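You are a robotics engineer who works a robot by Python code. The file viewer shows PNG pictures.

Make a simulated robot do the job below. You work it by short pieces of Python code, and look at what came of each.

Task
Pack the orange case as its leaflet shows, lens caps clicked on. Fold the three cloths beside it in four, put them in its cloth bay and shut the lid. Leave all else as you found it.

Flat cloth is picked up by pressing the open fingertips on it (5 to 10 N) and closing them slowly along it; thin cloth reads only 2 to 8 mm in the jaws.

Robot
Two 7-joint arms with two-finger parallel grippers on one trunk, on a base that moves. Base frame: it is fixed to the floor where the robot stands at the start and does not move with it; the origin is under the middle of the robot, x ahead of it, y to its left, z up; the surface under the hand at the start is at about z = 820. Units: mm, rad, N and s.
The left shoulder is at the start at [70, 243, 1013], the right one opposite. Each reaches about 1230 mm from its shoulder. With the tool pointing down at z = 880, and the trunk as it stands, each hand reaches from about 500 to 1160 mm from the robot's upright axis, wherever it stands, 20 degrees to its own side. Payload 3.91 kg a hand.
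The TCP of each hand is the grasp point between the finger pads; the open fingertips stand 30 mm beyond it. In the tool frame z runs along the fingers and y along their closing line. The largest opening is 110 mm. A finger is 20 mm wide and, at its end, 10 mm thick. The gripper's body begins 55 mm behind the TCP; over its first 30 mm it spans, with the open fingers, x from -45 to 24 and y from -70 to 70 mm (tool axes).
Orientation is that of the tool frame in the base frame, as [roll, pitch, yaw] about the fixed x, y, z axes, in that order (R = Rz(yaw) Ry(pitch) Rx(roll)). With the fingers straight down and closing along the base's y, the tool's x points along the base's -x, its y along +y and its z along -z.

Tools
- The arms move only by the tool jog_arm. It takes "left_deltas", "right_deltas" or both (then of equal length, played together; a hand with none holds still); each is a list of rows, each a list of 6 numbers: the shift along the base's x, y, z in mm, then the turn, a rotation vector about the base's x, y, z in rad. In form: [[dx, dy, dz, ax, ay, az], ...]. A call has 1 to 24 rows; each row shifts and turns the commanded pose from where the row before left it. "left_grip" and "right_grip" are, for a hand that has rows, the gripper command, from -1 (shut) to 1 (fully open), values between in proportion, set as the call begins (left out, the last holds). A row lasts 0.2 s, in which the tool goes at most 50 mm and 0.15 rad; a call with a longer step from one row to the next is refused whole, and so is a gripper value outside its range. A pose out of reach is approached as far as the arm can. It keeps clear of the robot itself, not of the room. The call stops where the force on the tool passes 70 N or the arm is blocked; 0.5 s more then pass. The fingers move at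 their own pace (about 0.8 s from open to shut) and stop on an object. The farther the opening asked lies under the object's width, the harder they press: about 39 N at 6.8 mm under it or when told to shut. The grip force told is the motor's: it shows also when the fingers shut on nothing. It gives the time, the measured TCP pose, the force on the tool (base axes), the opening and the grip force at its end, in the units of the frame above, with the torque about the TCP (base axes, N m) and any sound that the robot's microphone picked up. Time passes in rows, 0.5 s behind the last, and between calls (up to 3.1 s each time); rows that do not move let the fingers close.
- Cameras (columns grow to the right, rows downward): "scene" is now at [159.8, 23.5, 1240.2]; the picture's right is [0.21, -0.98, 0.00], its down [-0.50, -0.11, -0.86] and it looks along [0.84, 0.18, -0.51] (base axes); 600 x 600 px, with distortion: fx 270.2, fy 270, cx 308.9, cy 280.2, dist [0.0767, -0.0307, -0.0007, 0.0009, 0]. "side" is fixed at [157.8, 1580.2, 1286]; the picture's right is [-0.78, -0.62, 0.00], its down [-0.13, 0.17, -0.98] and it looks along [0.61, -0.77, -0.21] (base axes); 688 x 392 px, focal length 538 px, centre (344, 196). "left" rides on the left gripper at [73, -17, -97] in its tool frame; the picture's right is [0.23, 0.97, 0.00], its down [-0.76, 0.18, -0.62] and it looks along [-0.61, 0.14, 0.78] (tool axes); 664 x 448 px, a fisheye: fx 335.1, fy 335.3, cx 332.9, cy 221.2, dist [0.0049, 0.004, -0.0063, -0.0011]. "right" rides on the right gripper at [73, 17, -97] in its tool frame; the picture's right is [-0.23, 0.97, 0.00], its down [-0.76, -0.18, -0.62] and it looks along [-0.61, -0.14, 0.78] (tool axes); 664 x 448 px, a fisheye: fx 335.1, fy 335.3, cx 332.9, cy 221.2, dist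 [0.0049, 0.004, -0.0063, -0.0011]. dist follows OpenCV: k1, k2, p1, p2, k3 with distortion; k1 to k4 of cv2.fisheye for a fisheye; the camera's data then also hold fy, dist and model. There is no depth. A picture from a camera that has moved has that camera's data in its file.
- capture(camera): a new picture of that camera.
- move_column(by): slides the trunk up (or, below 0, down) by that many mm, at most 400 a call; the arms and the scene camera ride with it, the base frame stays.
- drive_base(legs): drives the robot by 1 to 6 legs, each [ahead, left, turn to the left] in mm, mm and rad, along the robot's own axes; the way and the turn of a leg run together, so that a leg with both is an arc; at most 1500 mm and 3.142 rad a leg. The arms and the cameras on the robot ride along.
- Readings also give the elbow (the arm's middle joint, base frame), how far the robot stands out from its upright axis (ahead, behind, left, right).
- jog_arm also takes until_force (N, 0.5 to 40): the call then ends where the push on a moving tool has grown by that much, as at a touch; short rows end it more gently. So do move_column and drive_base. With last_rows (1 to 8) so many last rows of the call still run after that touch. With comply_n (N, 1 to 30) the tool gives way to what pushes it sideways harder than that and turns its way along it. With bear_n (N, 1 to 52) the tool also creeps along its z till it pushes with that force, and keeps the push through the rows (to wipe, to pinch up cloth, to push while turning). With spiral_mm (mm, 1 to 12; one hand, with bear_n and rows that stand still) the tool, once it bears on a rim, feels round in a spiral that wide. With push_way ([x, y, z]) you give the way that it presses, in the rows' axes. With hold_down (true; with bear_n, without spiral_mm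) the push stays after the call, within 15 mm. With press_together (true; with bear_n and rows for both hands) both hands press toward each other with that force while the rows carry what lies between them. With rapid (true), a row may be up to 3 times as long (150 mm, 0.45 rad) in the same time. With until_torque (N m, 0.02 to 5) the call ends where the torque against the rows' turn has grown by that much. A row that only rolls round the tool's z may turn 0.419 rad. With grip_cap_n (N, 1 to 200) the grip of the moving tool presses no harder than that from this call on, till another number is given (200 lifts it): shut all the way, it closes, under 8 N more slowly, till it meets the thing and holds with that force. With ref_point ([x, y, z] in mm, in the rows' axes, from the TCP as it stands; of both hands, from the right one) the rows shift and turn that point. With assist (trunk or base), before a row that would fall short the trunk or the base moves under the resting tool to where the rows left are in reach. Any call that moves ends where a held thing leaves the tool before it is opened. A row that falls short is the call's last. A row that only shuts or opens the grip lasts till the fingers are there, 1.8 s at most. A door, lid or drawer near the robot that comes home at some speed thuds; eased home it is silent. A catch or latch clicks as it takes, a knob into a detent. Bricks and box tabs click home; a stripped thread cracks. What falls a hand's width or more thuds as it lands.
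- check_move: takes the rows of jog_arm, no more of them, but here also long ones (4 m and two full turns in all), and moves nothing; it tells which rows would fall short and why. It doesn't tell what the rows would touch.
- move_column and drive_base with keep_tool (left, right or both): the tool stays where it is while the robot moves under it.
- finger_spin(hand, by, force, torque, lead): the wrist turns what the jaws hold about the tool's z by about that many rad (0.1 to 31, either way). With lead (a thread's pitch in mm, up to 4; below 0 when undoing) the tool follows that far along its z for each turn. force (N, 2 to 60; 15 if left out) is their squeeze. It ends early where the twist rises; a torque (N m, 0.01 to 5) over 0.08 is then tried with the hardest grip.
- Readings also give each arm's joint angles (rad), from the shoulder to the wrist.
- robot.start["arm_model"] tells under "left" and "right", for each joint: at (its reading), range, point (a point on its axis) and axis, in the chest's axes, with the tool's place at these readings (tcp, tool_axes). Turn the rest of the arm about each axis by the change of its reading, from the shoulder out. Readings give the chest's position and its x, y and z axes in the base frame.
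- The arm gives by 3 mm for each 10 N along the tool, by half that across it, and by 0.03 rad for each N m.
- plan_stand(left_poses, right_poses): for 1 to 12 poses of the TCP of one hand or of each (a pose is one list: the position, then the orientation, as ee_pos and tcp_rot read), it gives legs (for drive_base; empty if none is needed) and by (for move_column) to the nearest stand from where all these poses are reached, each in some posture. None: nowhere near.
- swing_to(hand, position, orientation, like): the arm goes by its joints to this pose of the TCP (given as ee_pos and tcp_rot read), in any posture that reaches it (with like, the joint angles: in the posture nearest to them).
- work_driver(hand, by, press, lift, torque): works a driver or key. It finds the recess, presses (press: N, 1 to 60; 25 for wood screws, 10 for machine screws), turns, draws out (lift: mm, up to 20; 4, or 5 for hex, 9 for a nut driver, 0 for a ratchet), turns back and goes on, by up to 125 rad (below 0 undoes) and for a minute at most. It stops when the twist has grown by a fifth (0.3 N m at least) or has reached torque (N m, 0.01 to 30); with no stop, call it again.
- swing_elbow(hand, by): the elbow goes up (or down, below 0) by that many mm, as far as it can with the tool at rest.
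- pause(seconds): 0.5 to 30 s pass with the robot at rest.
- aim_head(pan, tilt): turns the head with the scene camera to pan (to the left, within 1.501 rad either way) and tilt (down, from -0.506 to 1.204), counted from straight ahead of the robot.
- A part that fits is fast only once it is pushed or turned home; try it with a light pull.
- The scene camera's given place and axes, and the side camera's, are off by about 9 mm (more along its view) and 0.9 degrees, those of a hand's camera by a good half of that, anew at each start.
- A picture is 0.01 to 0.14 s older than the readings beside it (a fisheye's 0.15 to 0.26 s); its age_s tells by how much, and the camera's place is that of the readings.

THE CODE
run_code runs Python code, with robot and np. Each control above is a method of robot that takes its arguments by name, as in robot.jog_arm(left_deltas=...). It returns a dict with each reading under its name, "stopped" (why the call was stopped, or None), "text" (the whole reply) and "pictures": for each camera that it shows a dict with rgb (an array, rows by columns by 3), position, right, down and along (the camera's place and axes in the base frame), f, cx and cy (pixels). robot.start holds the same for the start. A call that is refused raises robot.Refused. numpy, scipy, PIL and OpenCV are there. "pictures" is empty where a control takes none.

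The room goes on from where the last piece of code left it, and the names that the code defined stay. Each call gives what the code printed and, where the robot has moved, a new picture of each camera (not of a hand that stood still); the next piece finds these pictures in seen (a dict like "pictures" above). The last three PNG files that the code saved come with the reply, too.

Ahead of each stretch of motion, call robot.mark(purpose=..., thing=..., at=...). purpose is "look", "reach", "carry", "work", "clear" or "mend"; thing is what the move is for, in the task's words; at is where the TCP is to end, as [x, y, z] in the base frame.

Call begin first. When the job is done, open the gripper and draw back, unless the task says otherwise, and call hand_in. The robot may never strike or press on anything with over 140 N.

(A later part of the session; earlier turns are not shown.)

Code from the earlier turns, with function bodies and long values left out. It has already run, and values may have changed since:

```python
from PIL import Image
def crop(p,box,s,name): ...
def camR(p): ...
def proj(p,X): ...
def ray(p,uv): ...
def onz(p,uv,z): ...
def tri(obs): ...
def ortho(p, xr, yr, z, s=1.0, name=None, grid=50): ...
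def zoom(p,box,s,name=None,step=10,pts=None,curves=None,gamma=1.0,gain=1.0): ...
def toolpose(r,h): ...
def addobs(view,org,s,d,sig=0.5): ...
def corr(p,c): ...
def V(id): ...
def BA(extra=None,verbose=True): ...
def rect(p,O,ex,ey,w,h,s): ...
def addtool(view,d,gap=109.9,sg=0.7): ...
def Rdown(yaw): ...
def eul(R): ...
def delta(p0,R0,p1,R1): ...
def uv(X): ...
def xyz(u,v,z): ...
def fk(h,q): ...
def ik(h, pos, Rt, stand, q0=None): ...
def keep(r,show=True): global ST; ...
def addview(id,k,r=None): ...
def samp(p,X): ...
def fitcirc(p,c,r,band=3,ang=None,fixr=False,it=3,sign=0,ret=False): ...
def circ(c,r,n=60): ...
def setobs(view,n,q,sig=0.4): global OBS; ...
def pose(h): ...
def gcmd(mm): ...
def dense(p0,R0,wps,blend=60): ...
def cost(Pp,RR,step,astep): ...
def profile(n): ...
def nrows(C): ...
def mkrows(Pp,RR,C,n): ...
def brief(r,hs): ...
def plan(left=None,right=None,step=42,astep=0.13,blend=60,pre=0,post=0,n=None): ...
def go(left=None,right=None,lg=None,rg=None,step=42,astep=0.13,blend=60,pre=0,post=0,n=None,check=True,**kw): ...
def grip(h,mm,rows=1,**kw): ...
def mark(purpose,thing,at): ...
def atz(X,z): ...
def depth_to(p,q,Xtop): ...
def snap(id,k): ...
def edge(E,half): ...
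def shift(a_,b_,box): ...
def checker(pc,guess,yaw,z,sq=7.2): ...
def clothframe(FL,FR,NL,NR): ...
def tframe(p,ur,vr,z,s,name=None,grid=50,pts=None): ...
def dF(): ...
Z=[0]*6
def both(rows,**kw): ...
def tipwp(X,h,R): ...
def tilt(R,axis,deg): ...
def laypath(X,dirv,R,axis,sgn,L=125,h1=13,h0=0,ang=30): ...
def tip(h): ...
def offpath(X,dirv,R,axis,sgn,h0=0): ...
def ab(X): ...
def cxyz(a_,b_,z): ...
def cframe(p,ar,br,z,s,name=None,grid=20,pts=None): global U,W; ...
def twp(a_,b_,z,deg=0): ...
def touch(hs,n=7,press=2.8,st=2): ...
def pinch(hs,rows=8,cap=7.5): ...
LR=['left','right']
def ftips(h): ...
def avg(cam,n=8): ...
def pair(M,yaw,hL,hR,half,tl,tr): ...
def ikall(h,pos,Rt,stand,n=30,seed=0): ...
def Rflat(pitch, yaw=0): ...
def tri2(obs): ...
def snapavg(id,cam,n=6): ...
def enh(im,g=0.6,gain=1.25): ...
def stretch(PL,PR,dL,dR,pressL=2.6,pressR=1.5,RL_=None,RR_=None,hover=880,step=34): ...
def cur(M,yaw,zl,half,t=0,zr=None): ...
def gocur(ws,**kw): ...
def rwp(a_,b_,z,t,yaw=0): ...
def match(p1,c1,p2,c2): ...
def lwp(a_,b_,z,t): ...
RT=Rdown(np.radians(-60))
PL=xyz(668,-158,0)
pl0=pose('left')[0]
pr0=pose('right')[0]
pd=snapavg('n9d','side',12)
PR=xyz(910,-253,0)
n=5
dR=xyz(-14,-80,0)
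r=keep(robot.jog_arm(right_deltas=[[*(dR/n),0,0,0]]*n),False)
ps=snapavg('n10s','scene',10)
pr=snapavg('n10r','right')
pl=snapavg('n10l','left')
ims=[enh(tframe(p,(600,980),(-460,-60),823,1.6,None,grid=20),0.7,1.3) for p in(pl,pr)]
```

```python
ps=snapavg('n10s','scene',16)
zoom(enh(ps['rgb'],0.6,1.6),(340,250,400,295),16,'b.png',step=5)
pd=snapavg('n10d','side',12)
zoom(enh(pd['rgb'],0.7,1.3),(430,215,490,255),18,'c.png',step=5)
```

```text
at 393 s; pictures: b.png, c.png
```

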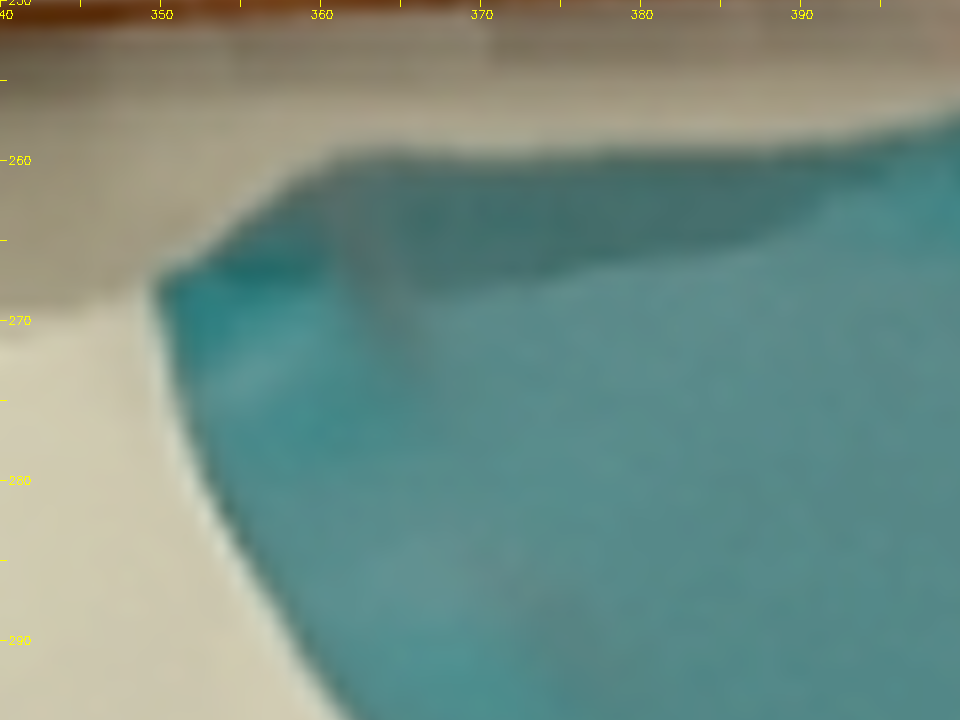

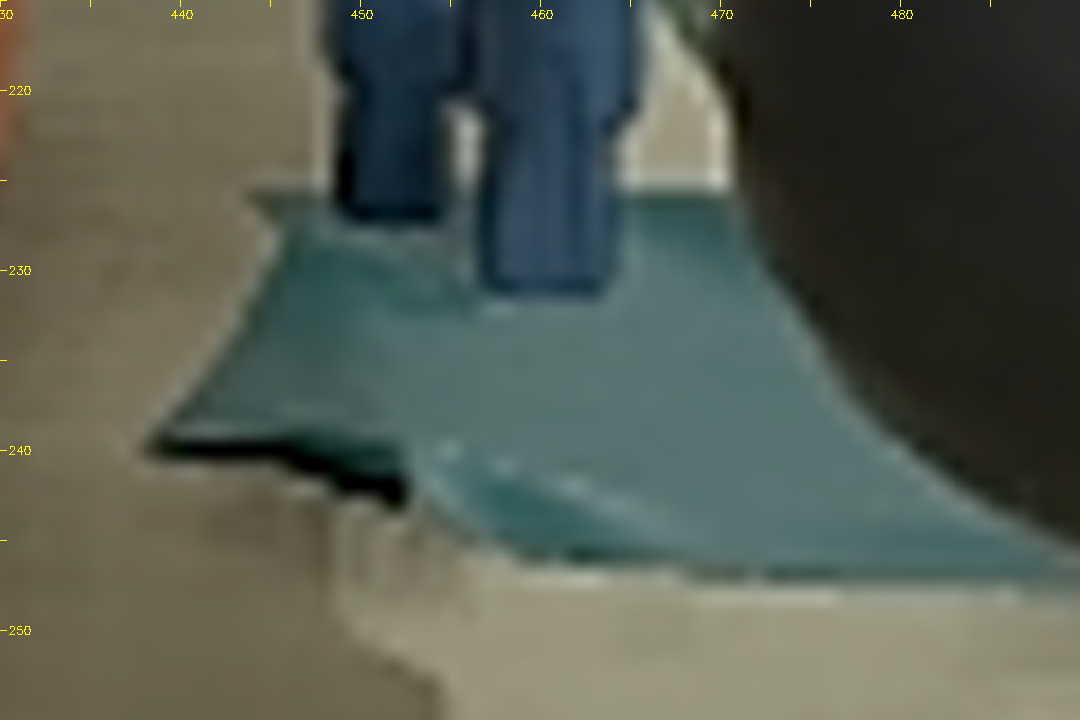

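```python
PL=xyz(703,-178,0); dL=xyz(-62,-4,0)
mark('work','teal cloth',atz(PL+dL,851))
pr0=pose('right')[0]
r=go(left=[(atz(PL,885),RT),(atz(PL,856),RT)],right=[(atz(pr0,890),RT),(xyz(870,-340,925),RT)],step=42,blend=20)
r=touch(['left'],n=7,press=1.8,st=1.6)
n=4
r=keep(robot.jog_arm(left_deltas=[[*(dL/n),0,0,0]]*n),False); brief(r,['left'])
ps=snapavg('n11s','scene',10); pr=snapavg('n11r','right'); pl=snapavg('n11l','left')
ims=[enh(tframe(p,(580,960),(-460,-60),823,1.6,None,grid=20),0.7,1.3) for p in(pl,pr)]
Image.fromarray(np.hstack(ims)).save('a.png')
Image.fromarray(enh(tframe(ps,(580,960),(-460,-60),823,2.6,None,grid=20),0.7,1.3)).save('b.png')
```

```text
left uv [ 702.5 -177.9  856.2] xyz [721.   73.1 856.2] rot [  0.21   0.   -60.19] gap 0.0 gF 30.0 F [0.2, 0.1, -0.3] T [0.0, 0.02, 0.01] elbow [ 733.  325. 1032.] q [1.607, 0.187, -1.524, 1.909, 1.609, -1.607, 0.33]
right uv [ 869.8 -340.7  923.6] xyz [933.9 -22.7 923.6] rot [  0.21   0.11 -60.19] gap 0.0 gF 28.2 F [0.1, 0.1, -0.3] T [-0.01, 0.0, -0.02] elbow [ 492. -672. 1056.] q [1.719, 1.044, -1.545, 1.855, -1.466, 1.689, -0.929]
t 395.3 stopped: None | ["left joints allow a turn about the tool's z of: [3.316, -2.618]", "right joints allow a turn about the tool's z of: [3.84, -1.92]"]
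left uv [ 702.6 -177.8  851.4] xyz [721.1  73.2 851.4] rot [  0.21  -0.11 -60.19] gap 0.0 gF 29.8 F [-0.3, 0.5, 4.4] T [0.0, 0.0, -0.01] elbow [ 733.  325. 1029.] q [1.602, 0.187, -1.527, 1.909, 1.602, -1.604, 0.328]
t 397.2 stopped: None | ["left joints allow a turn about the tool's z of: [3.316, -2.618]", 'a touch in row 5; it went on from row 8']
left uv [ 641.1 -182.   851.4] xyz [664.7  48.2 851.4] rot [  0.32  -0.11 -60.08] gap 0.0 gF 30.3 F [0.8, 0.3, 4.4] T [0.04, 0.03, -0.01] elbow [ 735.  311. 1027.] q [1.599, 0.162, -1.52, 2.012, 1.604, -1.607, 0.457]
t 398.4 stopped: None | ["left joints allow a turn about the tool's z of: [3.316, -3.142]"]
at 398 s; pictures: scene, right, left, side, a.png, b.png
```

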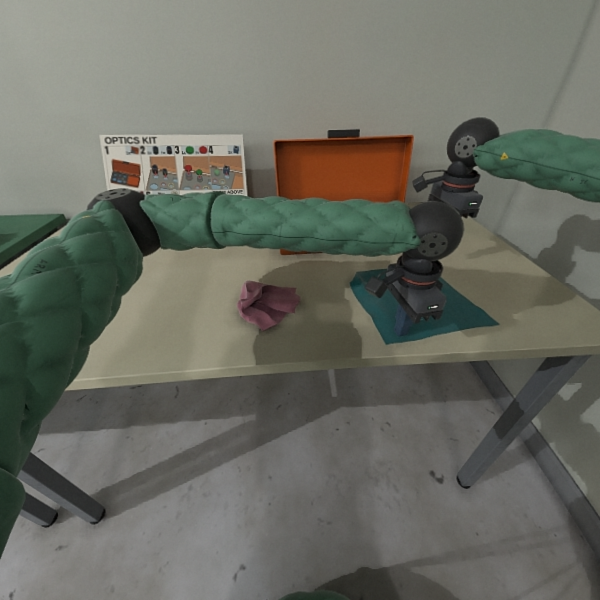

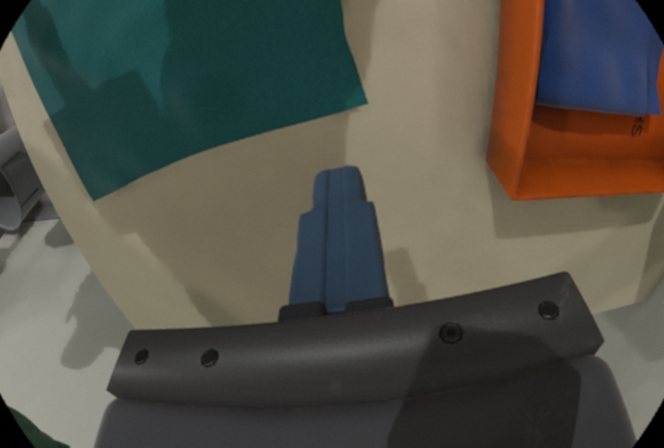

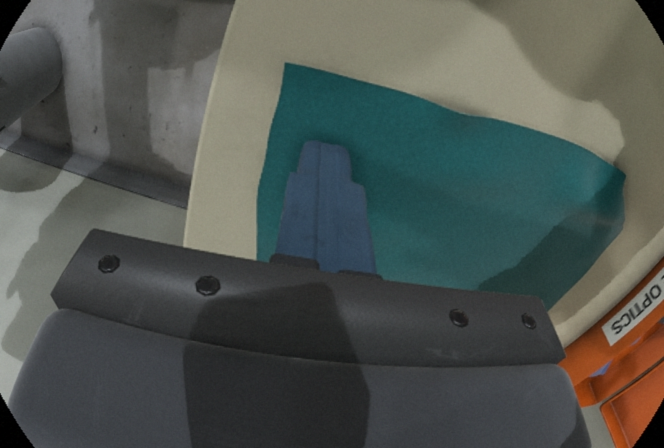

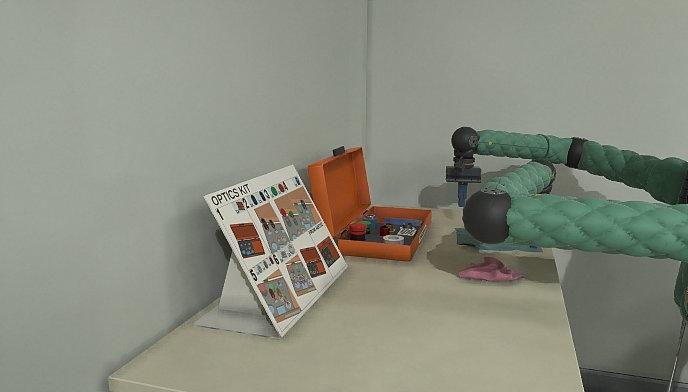

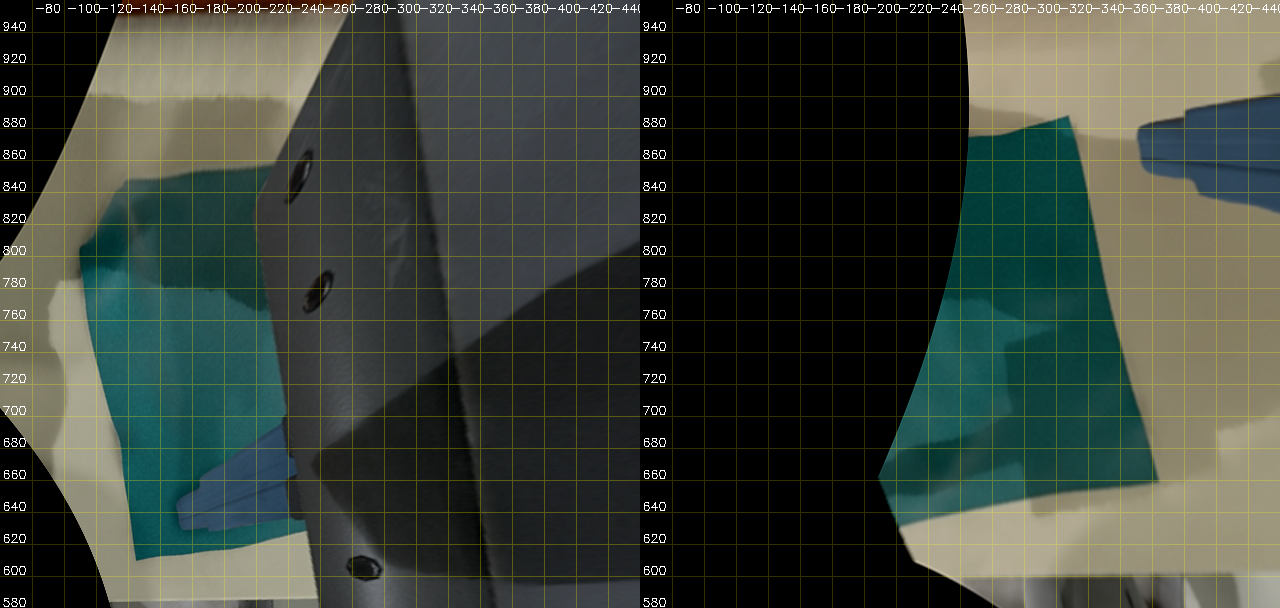

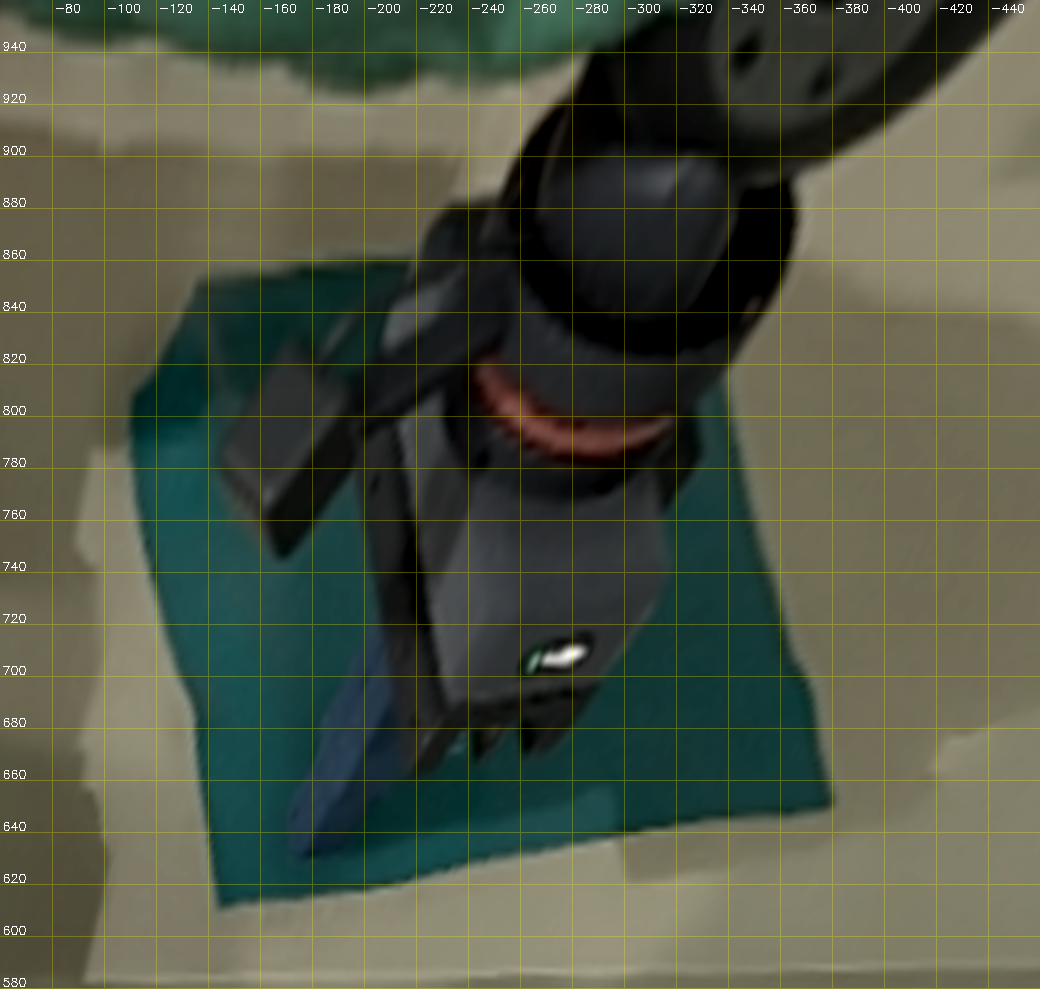

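```python
FL,FR,NL,NR=xyz(843,-100,0),xyz(888,-327,0),xyz(611,-144,0),xyz(655,-382,0)
C,e,d,w,yaw=clothframe(FL,FR,NL,NR); print(uv(C),w,np.degrees(yaw))
M=C-7*e; half=87
Rk=Rdown(yaw-np.pi/2)
PL=M+half*d; PR=M-half*d; print(uv(PL),uv(PR))
mark('reach','teal cloth',atz(PL,857))
pl0=pose('left')[0]
r=go(left=[(atz(pl0,885),RT),(atz(PL,895),Rk)],right=[(atz(PR,895),Rk)],step=36,blend=25,pre=0)
grip_r=keep(robot.jog_arm(left_deltas=[[0,0,-6,0,0,0]]*2,right_deltas=[[0,0,-6,0,0,0]]*2,left_grip=gcmd(44),right_grip=gcmd(44)),False); brief(grip_r,LR)
ps=snapavg('n12s','scene',10); pr=snapavg('n12r','right'); pl=snapavg('n12l','left')
ims=[enh(tframe(p,(580,920),(-420,-60),822,1.9,None,grid=20,pts=[PL,PR]),0.7,1.3) for p in(pl,pr)]
Image.fromarray(np.hstack(ims)).save('a.png')
Image.fromarray(enh(tframe(ps,(580,920),(-420,-60),822,2.8,None,grid=20),0.7,1.3)).save('b.png')
```

```text
[ 749.25 -238.25    0.  ] 236.7202990873407 30.835247564203097
[ 726.02 -154.12    0.  ] [ 758.73 -325.01    0.  ]
left uv [ 726.2 -154.   892.9] xyz [735.1 103.7 892.9] rot [ -0.38   0.11 -59.22] gap 0.0 gF 30.2 F [0.1, 0.1, 0.3] T [-0.01, 0.01, -0.02] elbow [ 729.  349. 1047.] q [1.632, 0.232, -1.48, 1.89, 1.658, -1.648, 0.286]
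right uv [ 759.1 -325.1  895.4] xyz [824.5 -45.9 895.4] rot [ -0.09   0.11 -59.22] gap 0.0 gF 28.0 F [0.1, -0.1, -0.3] T [0.02, 0.02, -0.01] elbow [ 434. -707. 1043.] q [1.7, 1.171, -1.548, 2.128, -1.461, 1.662, -0.801]
t 400.0 stopped: None | ["left joints allow a turn about the tool's z of: [3.142, -3.491]", "right joints allow a turn about the tool's z of: [3.84, -2.094]"]
left uv [ 726.1 -153.4  881.2] xyz [734.8 104.2 881.2] rot [ -0.38   0.29 -59.22] gap 43.8 gF 0.1 F [0.0, 0.0, 0.1] T [0.01, 0.0, -0.01] elbow [ 730.  350. 1040.] q [1.62, 0.232, -1.491, 1.892, 1.644, -1.641, 0.286]
right uv [ 758.7 -325.6  882.8] xyz [824.3 -46.5 882.8] rot [  0.21   0.11 -59.22] gap 43.8 gF 0.0 F [0.2, -0.1, -0.3] T [0.02, 0.03, -0.01] elbow [ 432. -707. 1038.] q [1.681, 1.176, -1.553, 2.135, -1.482, 1.642, -0.801]
t 400.8 stopped: None | ["left joints allow a turn about the tool's z of: [3.142, -3.491]", "right joints allow a turn about the tool's z of: [3.84, -2.094]"]
at 401 s; pictures: scene, right, left, side, a.png, b.png
```

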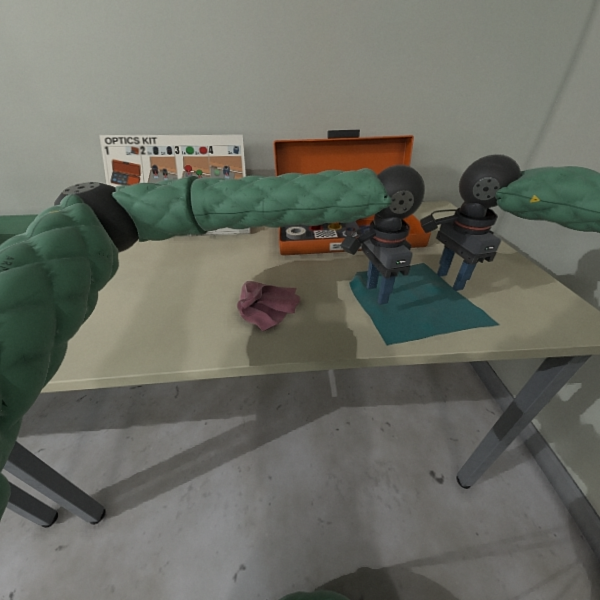

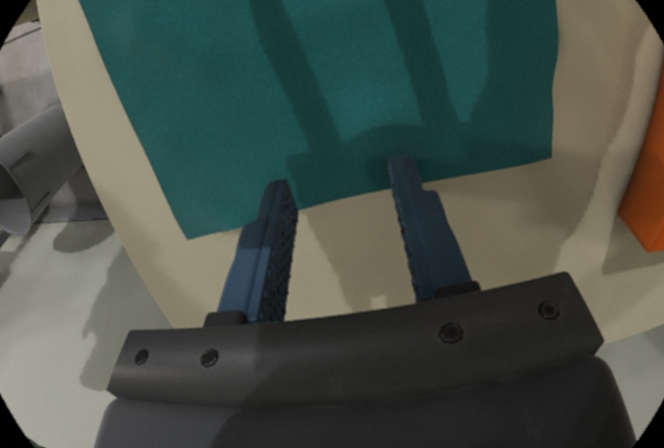

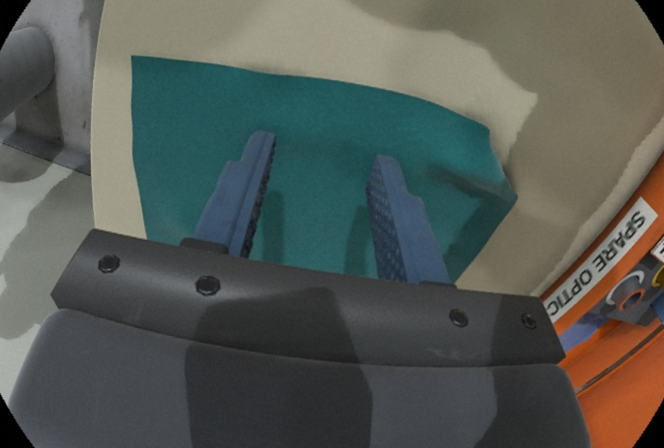

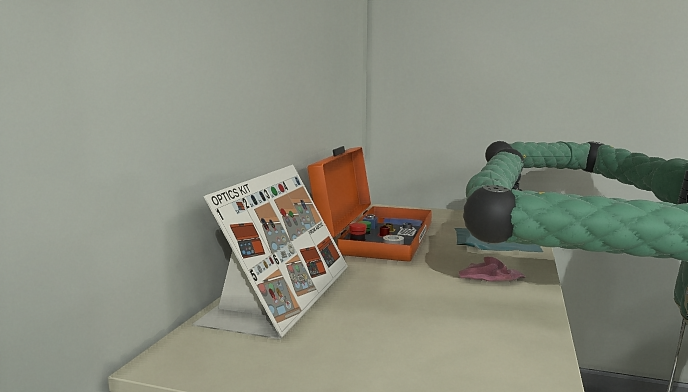

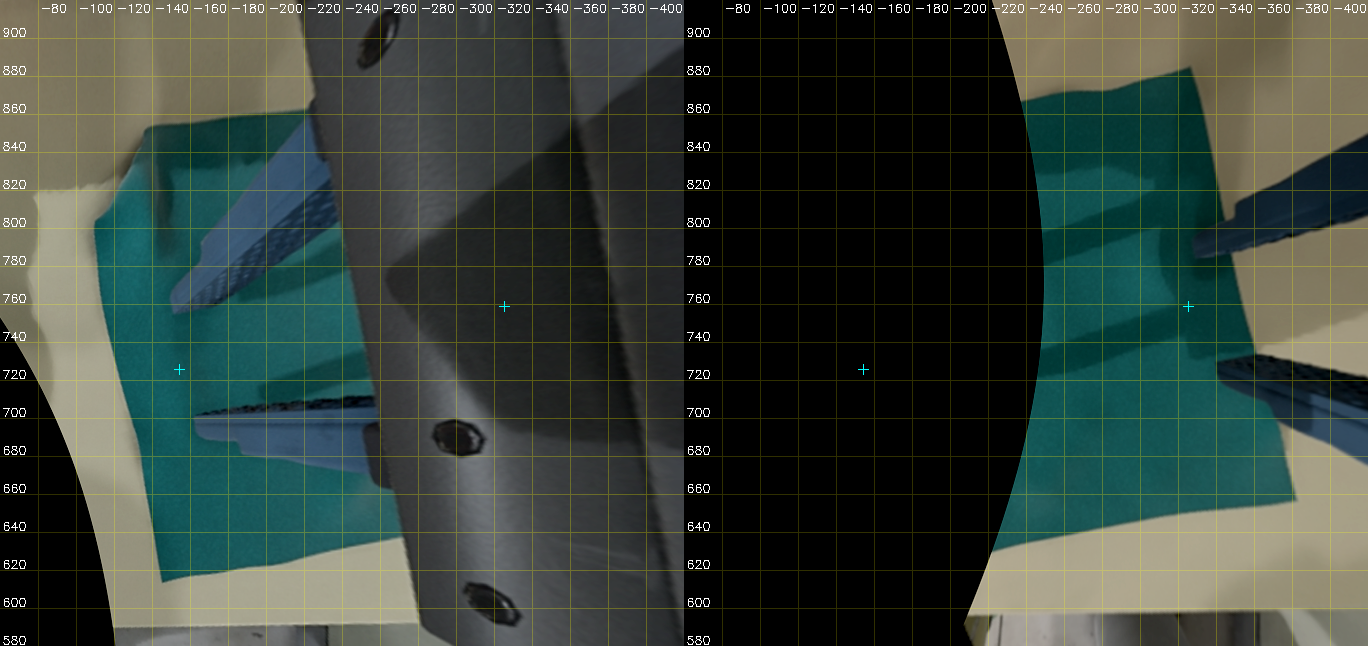

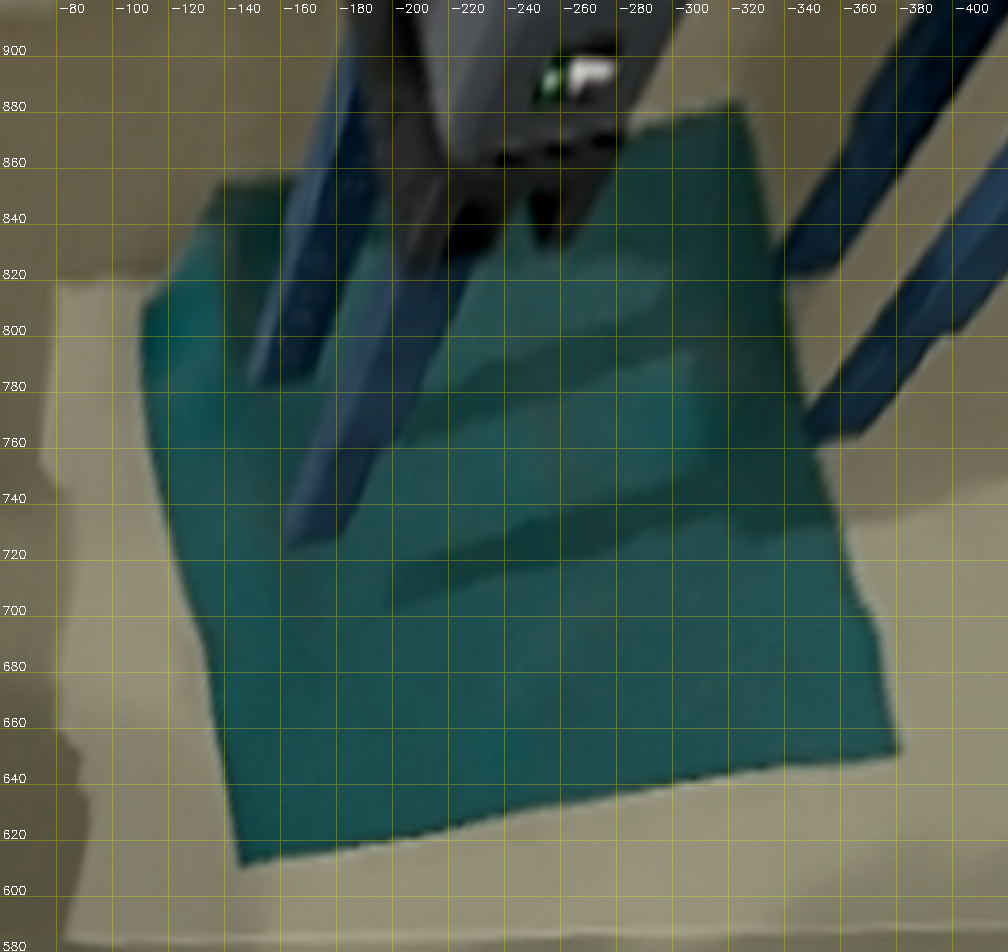

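```python
M=M+3*e+2*d; PL=M+half*d; PR=M-half*d
r=go(left=[(atz(PL,857),Rk)],right=[(atz(PR,857),Rk)],step=14)
rows=[[0,0,-1.7,0,0,0]]*7
r=keep(robot.jog_arm(left_deltas=rows+[[0,0,-2.6,0,0,0],Z],right_deltas=rows+[[0,0,-2.6,0,0,0],Z],until_force=3,last_rows=2),False); brief(r,LR)
```

```text
left uv [ 728.  -152.1  857. ] xyz [736.1 106.1 857. ] rot [  0.02   0.17 -59.22] gap 43.8 gF 0.0 F [-0.1, -0.1, 0.7] T [-0.01, 0.0, 0.0] elbow [ 730.  350. 1026.] q [1.595, 0.236, -1.513, 1.899, 1.606, -1.623, 0.286]
right uv [ 761.  -322.1  857.5] xyz [825.3 -42.4 857.5] rot [ -0.38  -0.23 -59.22] gap 43.8 gF 0.0 F [-0.1, 0.1, -0.1] T [-0.01, -0.01, 0.01] elbow [ 438. -706. 1030.] q [1.648, 1.166, -1.567, 2.133, -1.513, 1.621, -0.798]
t 401.7 stopped: None | ["left joints allow a turn about the tool's z of: [3.142, -2.618]", "right joints allow a turn about the tool's z of: [3.665, -2.094]"]
left uv [ 728.5 -152.1  851.3] xyz [736.6 106.2 851.3] rot [  0.02   0.17 -59.22] gap 43.8 gF 0.0 F [-0.2, 1.6, 6.2] T [0.05, 0.0, -0.02] elbow [ 730.  350. 1022.] q [1.588, 0.234, -1.518, 1.895, 1.597, -1.62, 0.283]
right uv [ 760.8 -322.   851.3] xyz [825.1 -42.4 851.3] rot [ -0.09  -0.23 -59.11] gap 43.8 gF 0.1 F [-0.3, 0.1, 7.0] T [0.06, -0.12, 0.0] elbow [ 437. -706. 1027.] q [1.635, 1.168, -1.569, 2.135, -1.527, 1.611, -0.798]
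t 403.9 stopped: None | ["left joints allow a turn about the tool's z of: [3.142, -2.793]", "right joints allow a turn about the tool's z of: [3.665, -2.094]", 'a touch in row 5; it went on from row 8']
at 404 s; pictures: scene, right, left, side
```

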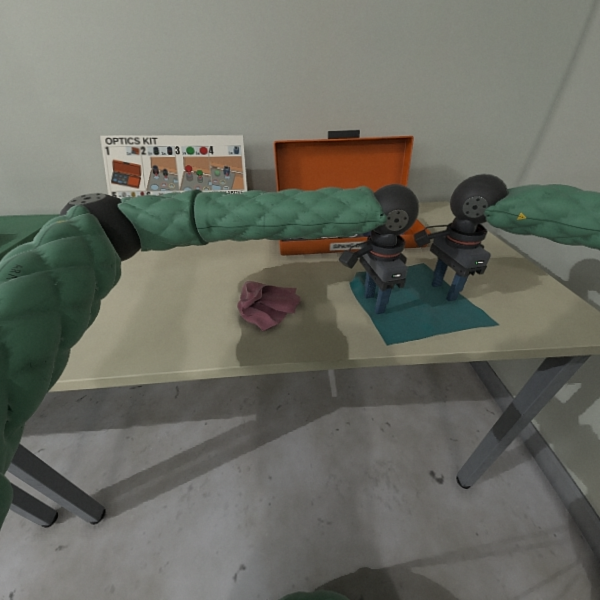

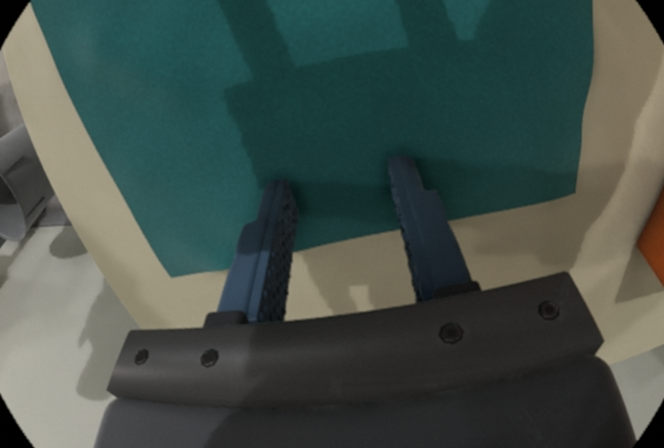

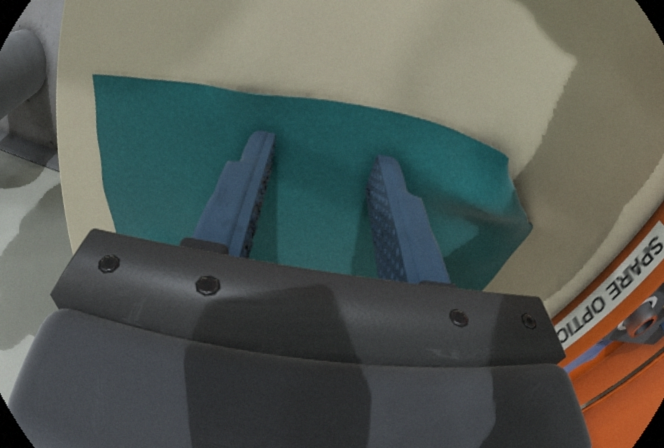

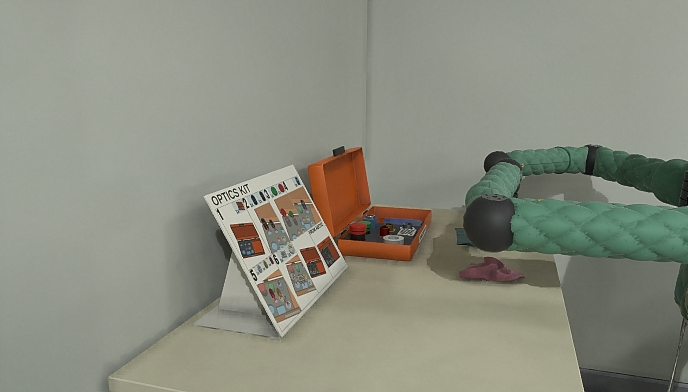

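```python
r=pinch(LR,rows=6)
gl,gr=r['left_finger_gap'],r['right_finger_gap']
if 1<gl<5 and 1<gr<5:
    yd=np.degrees(yaw)
    ws=[cur(M-4*e,yd,850,half),cur(M-22*e,yd,895,half),cur(M-32*e,yd,915,half)]
    mark('carry','teal cloth',ws[-1][0][0])
    r=gocur(ws,step=22,blend=20)
ps=snapavg('n13s','scene',10); pl=snapavg('n13l','left')
zoom(enh(pl['rgb'],0.6,1.35),(150,0,560,300),3,'a.png',step=10)
zoom(enh(ps['rgb'],0.6,1.5),(330,220,520,350),6,'b.png',step=10)
```

```text
left uv [ 728.7 -152.   851.4] xyz [736.7 106.4 851.4] rot [ -0.09   0.11 -58.7 ] gap 2.1 gF 8.7 F [-0.1, -0.6, 5.8] T [0.03, -0.01, 0.01] elbow [ 730.  351. 1021.] q [1.587, 0.236, -1.517, 1.895, 1.597, -1.62, 0.29]
right uv [ 761.4 -321.9  851.3] xyz [825.6 -42.1 851.3] rot [ -0.32   0.   -59.11] gap 2.1 gF 8.4 F [0.4, -0.9, 7.3] T [0.0, -0.06, 0.0] elbow [ 438. -705. 1026.] q [1.634, 1.166, -1.566, 2.131, -1.522, 1.613, -0.799]
t 408.2 stopped: None | ["left joints allow a turn about the tool's z of: [3.142, -2.793]", "right joints allow a turn about the tool's z of: [3.665, -2.094]"]
left uv [ 697.4 -157.4  942.7] xyz [709.2  90.6 942.7] rot [  0.21  -0.4  -59.22] gap 2.1 gF 8.0 F [-0.3, -0.1, -0.1] T [0.03, -0.05, -0.01] elbow [ 728.  343. 1074.] q [1.677, 0.22, -1.426, 1.927, 1.712, -1.682, 0.344]
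right uv [ 730.4 -328.6  942.7] xyz [798.7 -59.  942.7] rot [ -0.02   0.   -59.11] gap 2.1 gF 8.6 F [-0.4, 0.1, -0.1] T [0.01, -0.03, -0.01] elbow [ 419. -713. 1051.] q [1.724, 1.199, -1.473, 2.171, -1.396, 1.737, -0.777]
t 410.0 stopped: None | ["left joints allow a turn about the tool's z of: [3.316, -3.316]", "right joints allow a turn about the tool's z of: [3.665, -2.094]"]
at 411 s; pictures: scene, right, left, side, a.png, b.png
```

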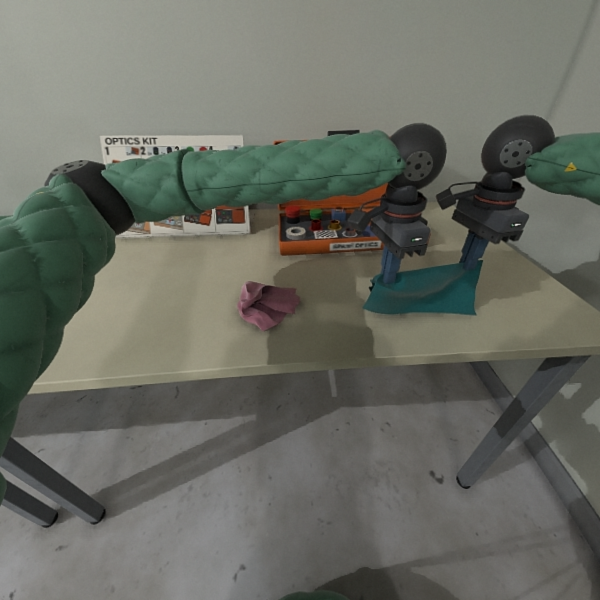

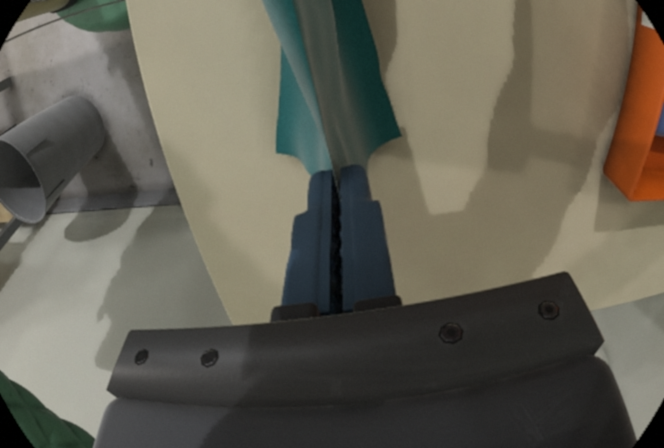

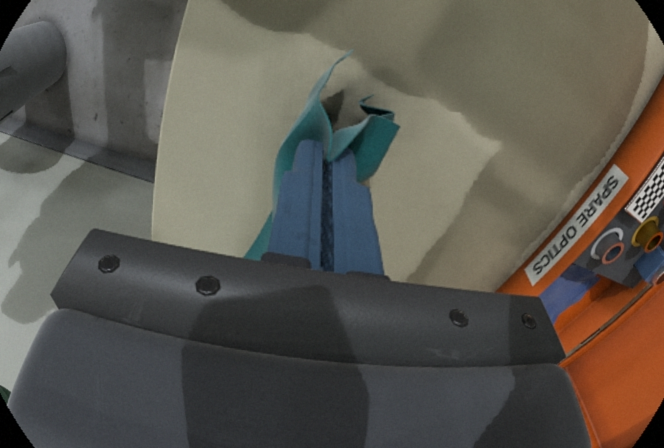

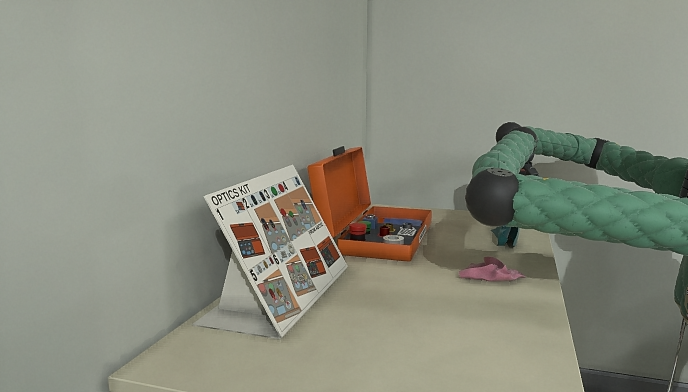

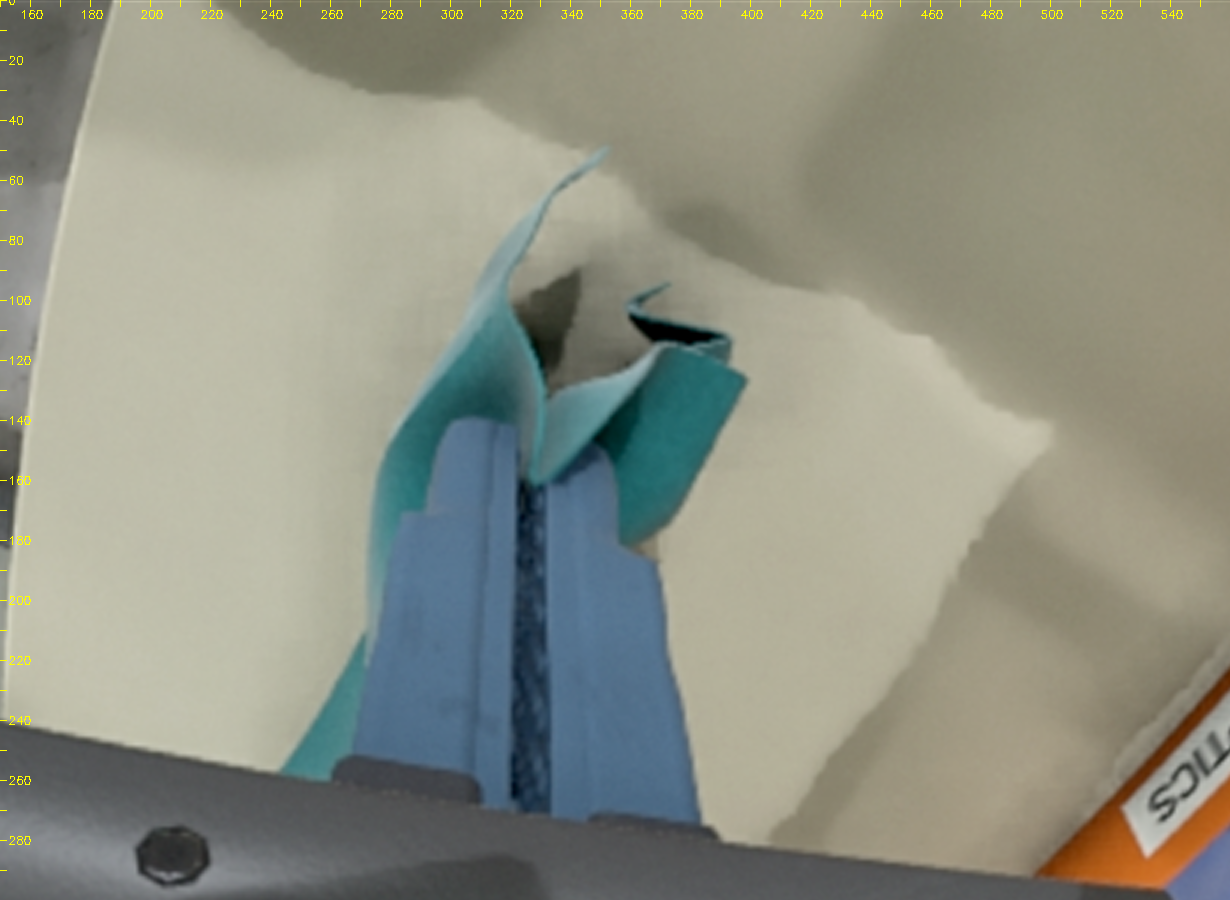

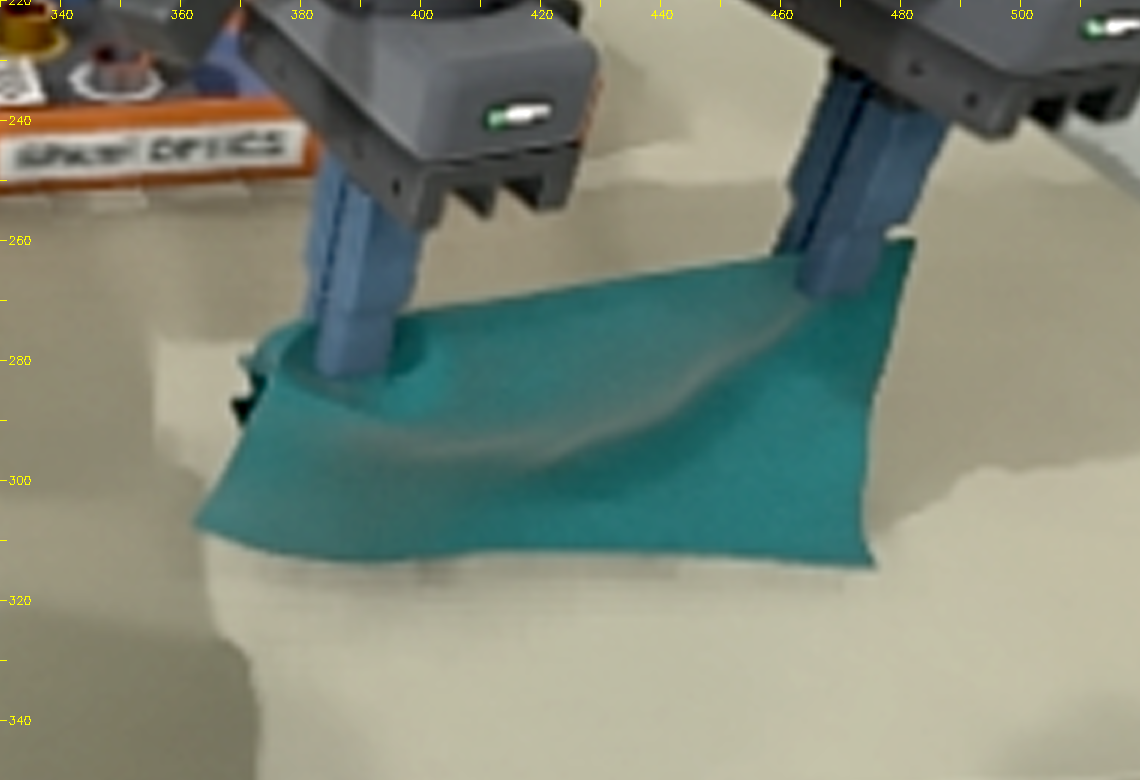

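```python
ws=[cur(M-58*e,yd,920,half),cur(M-62*e,yd,945,half),cur(M-45*e,yd,985,half)]
r=gocur(ws,step=16,blend=14)
ps=snapavg('n14s','scene',10); pl=snapavg('n14l','left'); pd=snapavg('n14d','side',8)
zoom(enh(pl['rgb'],0.6,1.35),(220,0,460,220),4.5,'a.png',step=10)
zoom(enh(ps['rgb'],0.6,1.5),(330,180,520,330),6,'b.png',step=10)
zoom(enh(pd['rgb'],0.7,1.3),(470,180,550,260),10,'c.png',step=10)
```

```text
left uv [ 683.8 -160.7 1015. ] xyz [ 697.5   82.9 1015. ] rot [ -0.21   0.17 -59.22] gap 2.1 gF 9.1 F [-0.3, -0.1, -0.5] T [0.01, -0.05, 0.0] elbow [ 723.  332. 1112.] q [1.745, 0.199, -1.351, 1.897, 1.813, -1.752, 0.361]
right uv [ 716.3 -331.6 1015.3] xyz [ 786.5  -66.6 1015.3] rot [ -0.02   0.   -59.11] gap 2.1 gF 8.6 F [-0.3, -0.1, -0.1] T [0.03, -0.04, 0.0] elbow [ 418. -712. 1074.] q [1.82, 1.19, -1.426, 2.152, -1.288, 1.829, -0.761]
t 412.8 stopped: None | ["left joints allow a turn about the tool's z of: [3.316, -3.316]", "right joints allow a turn about the tool's z of: [3.84, -2.269]"]
at 414 s; pictures: scene, right, left, side, a.png, b.png, c.png
```

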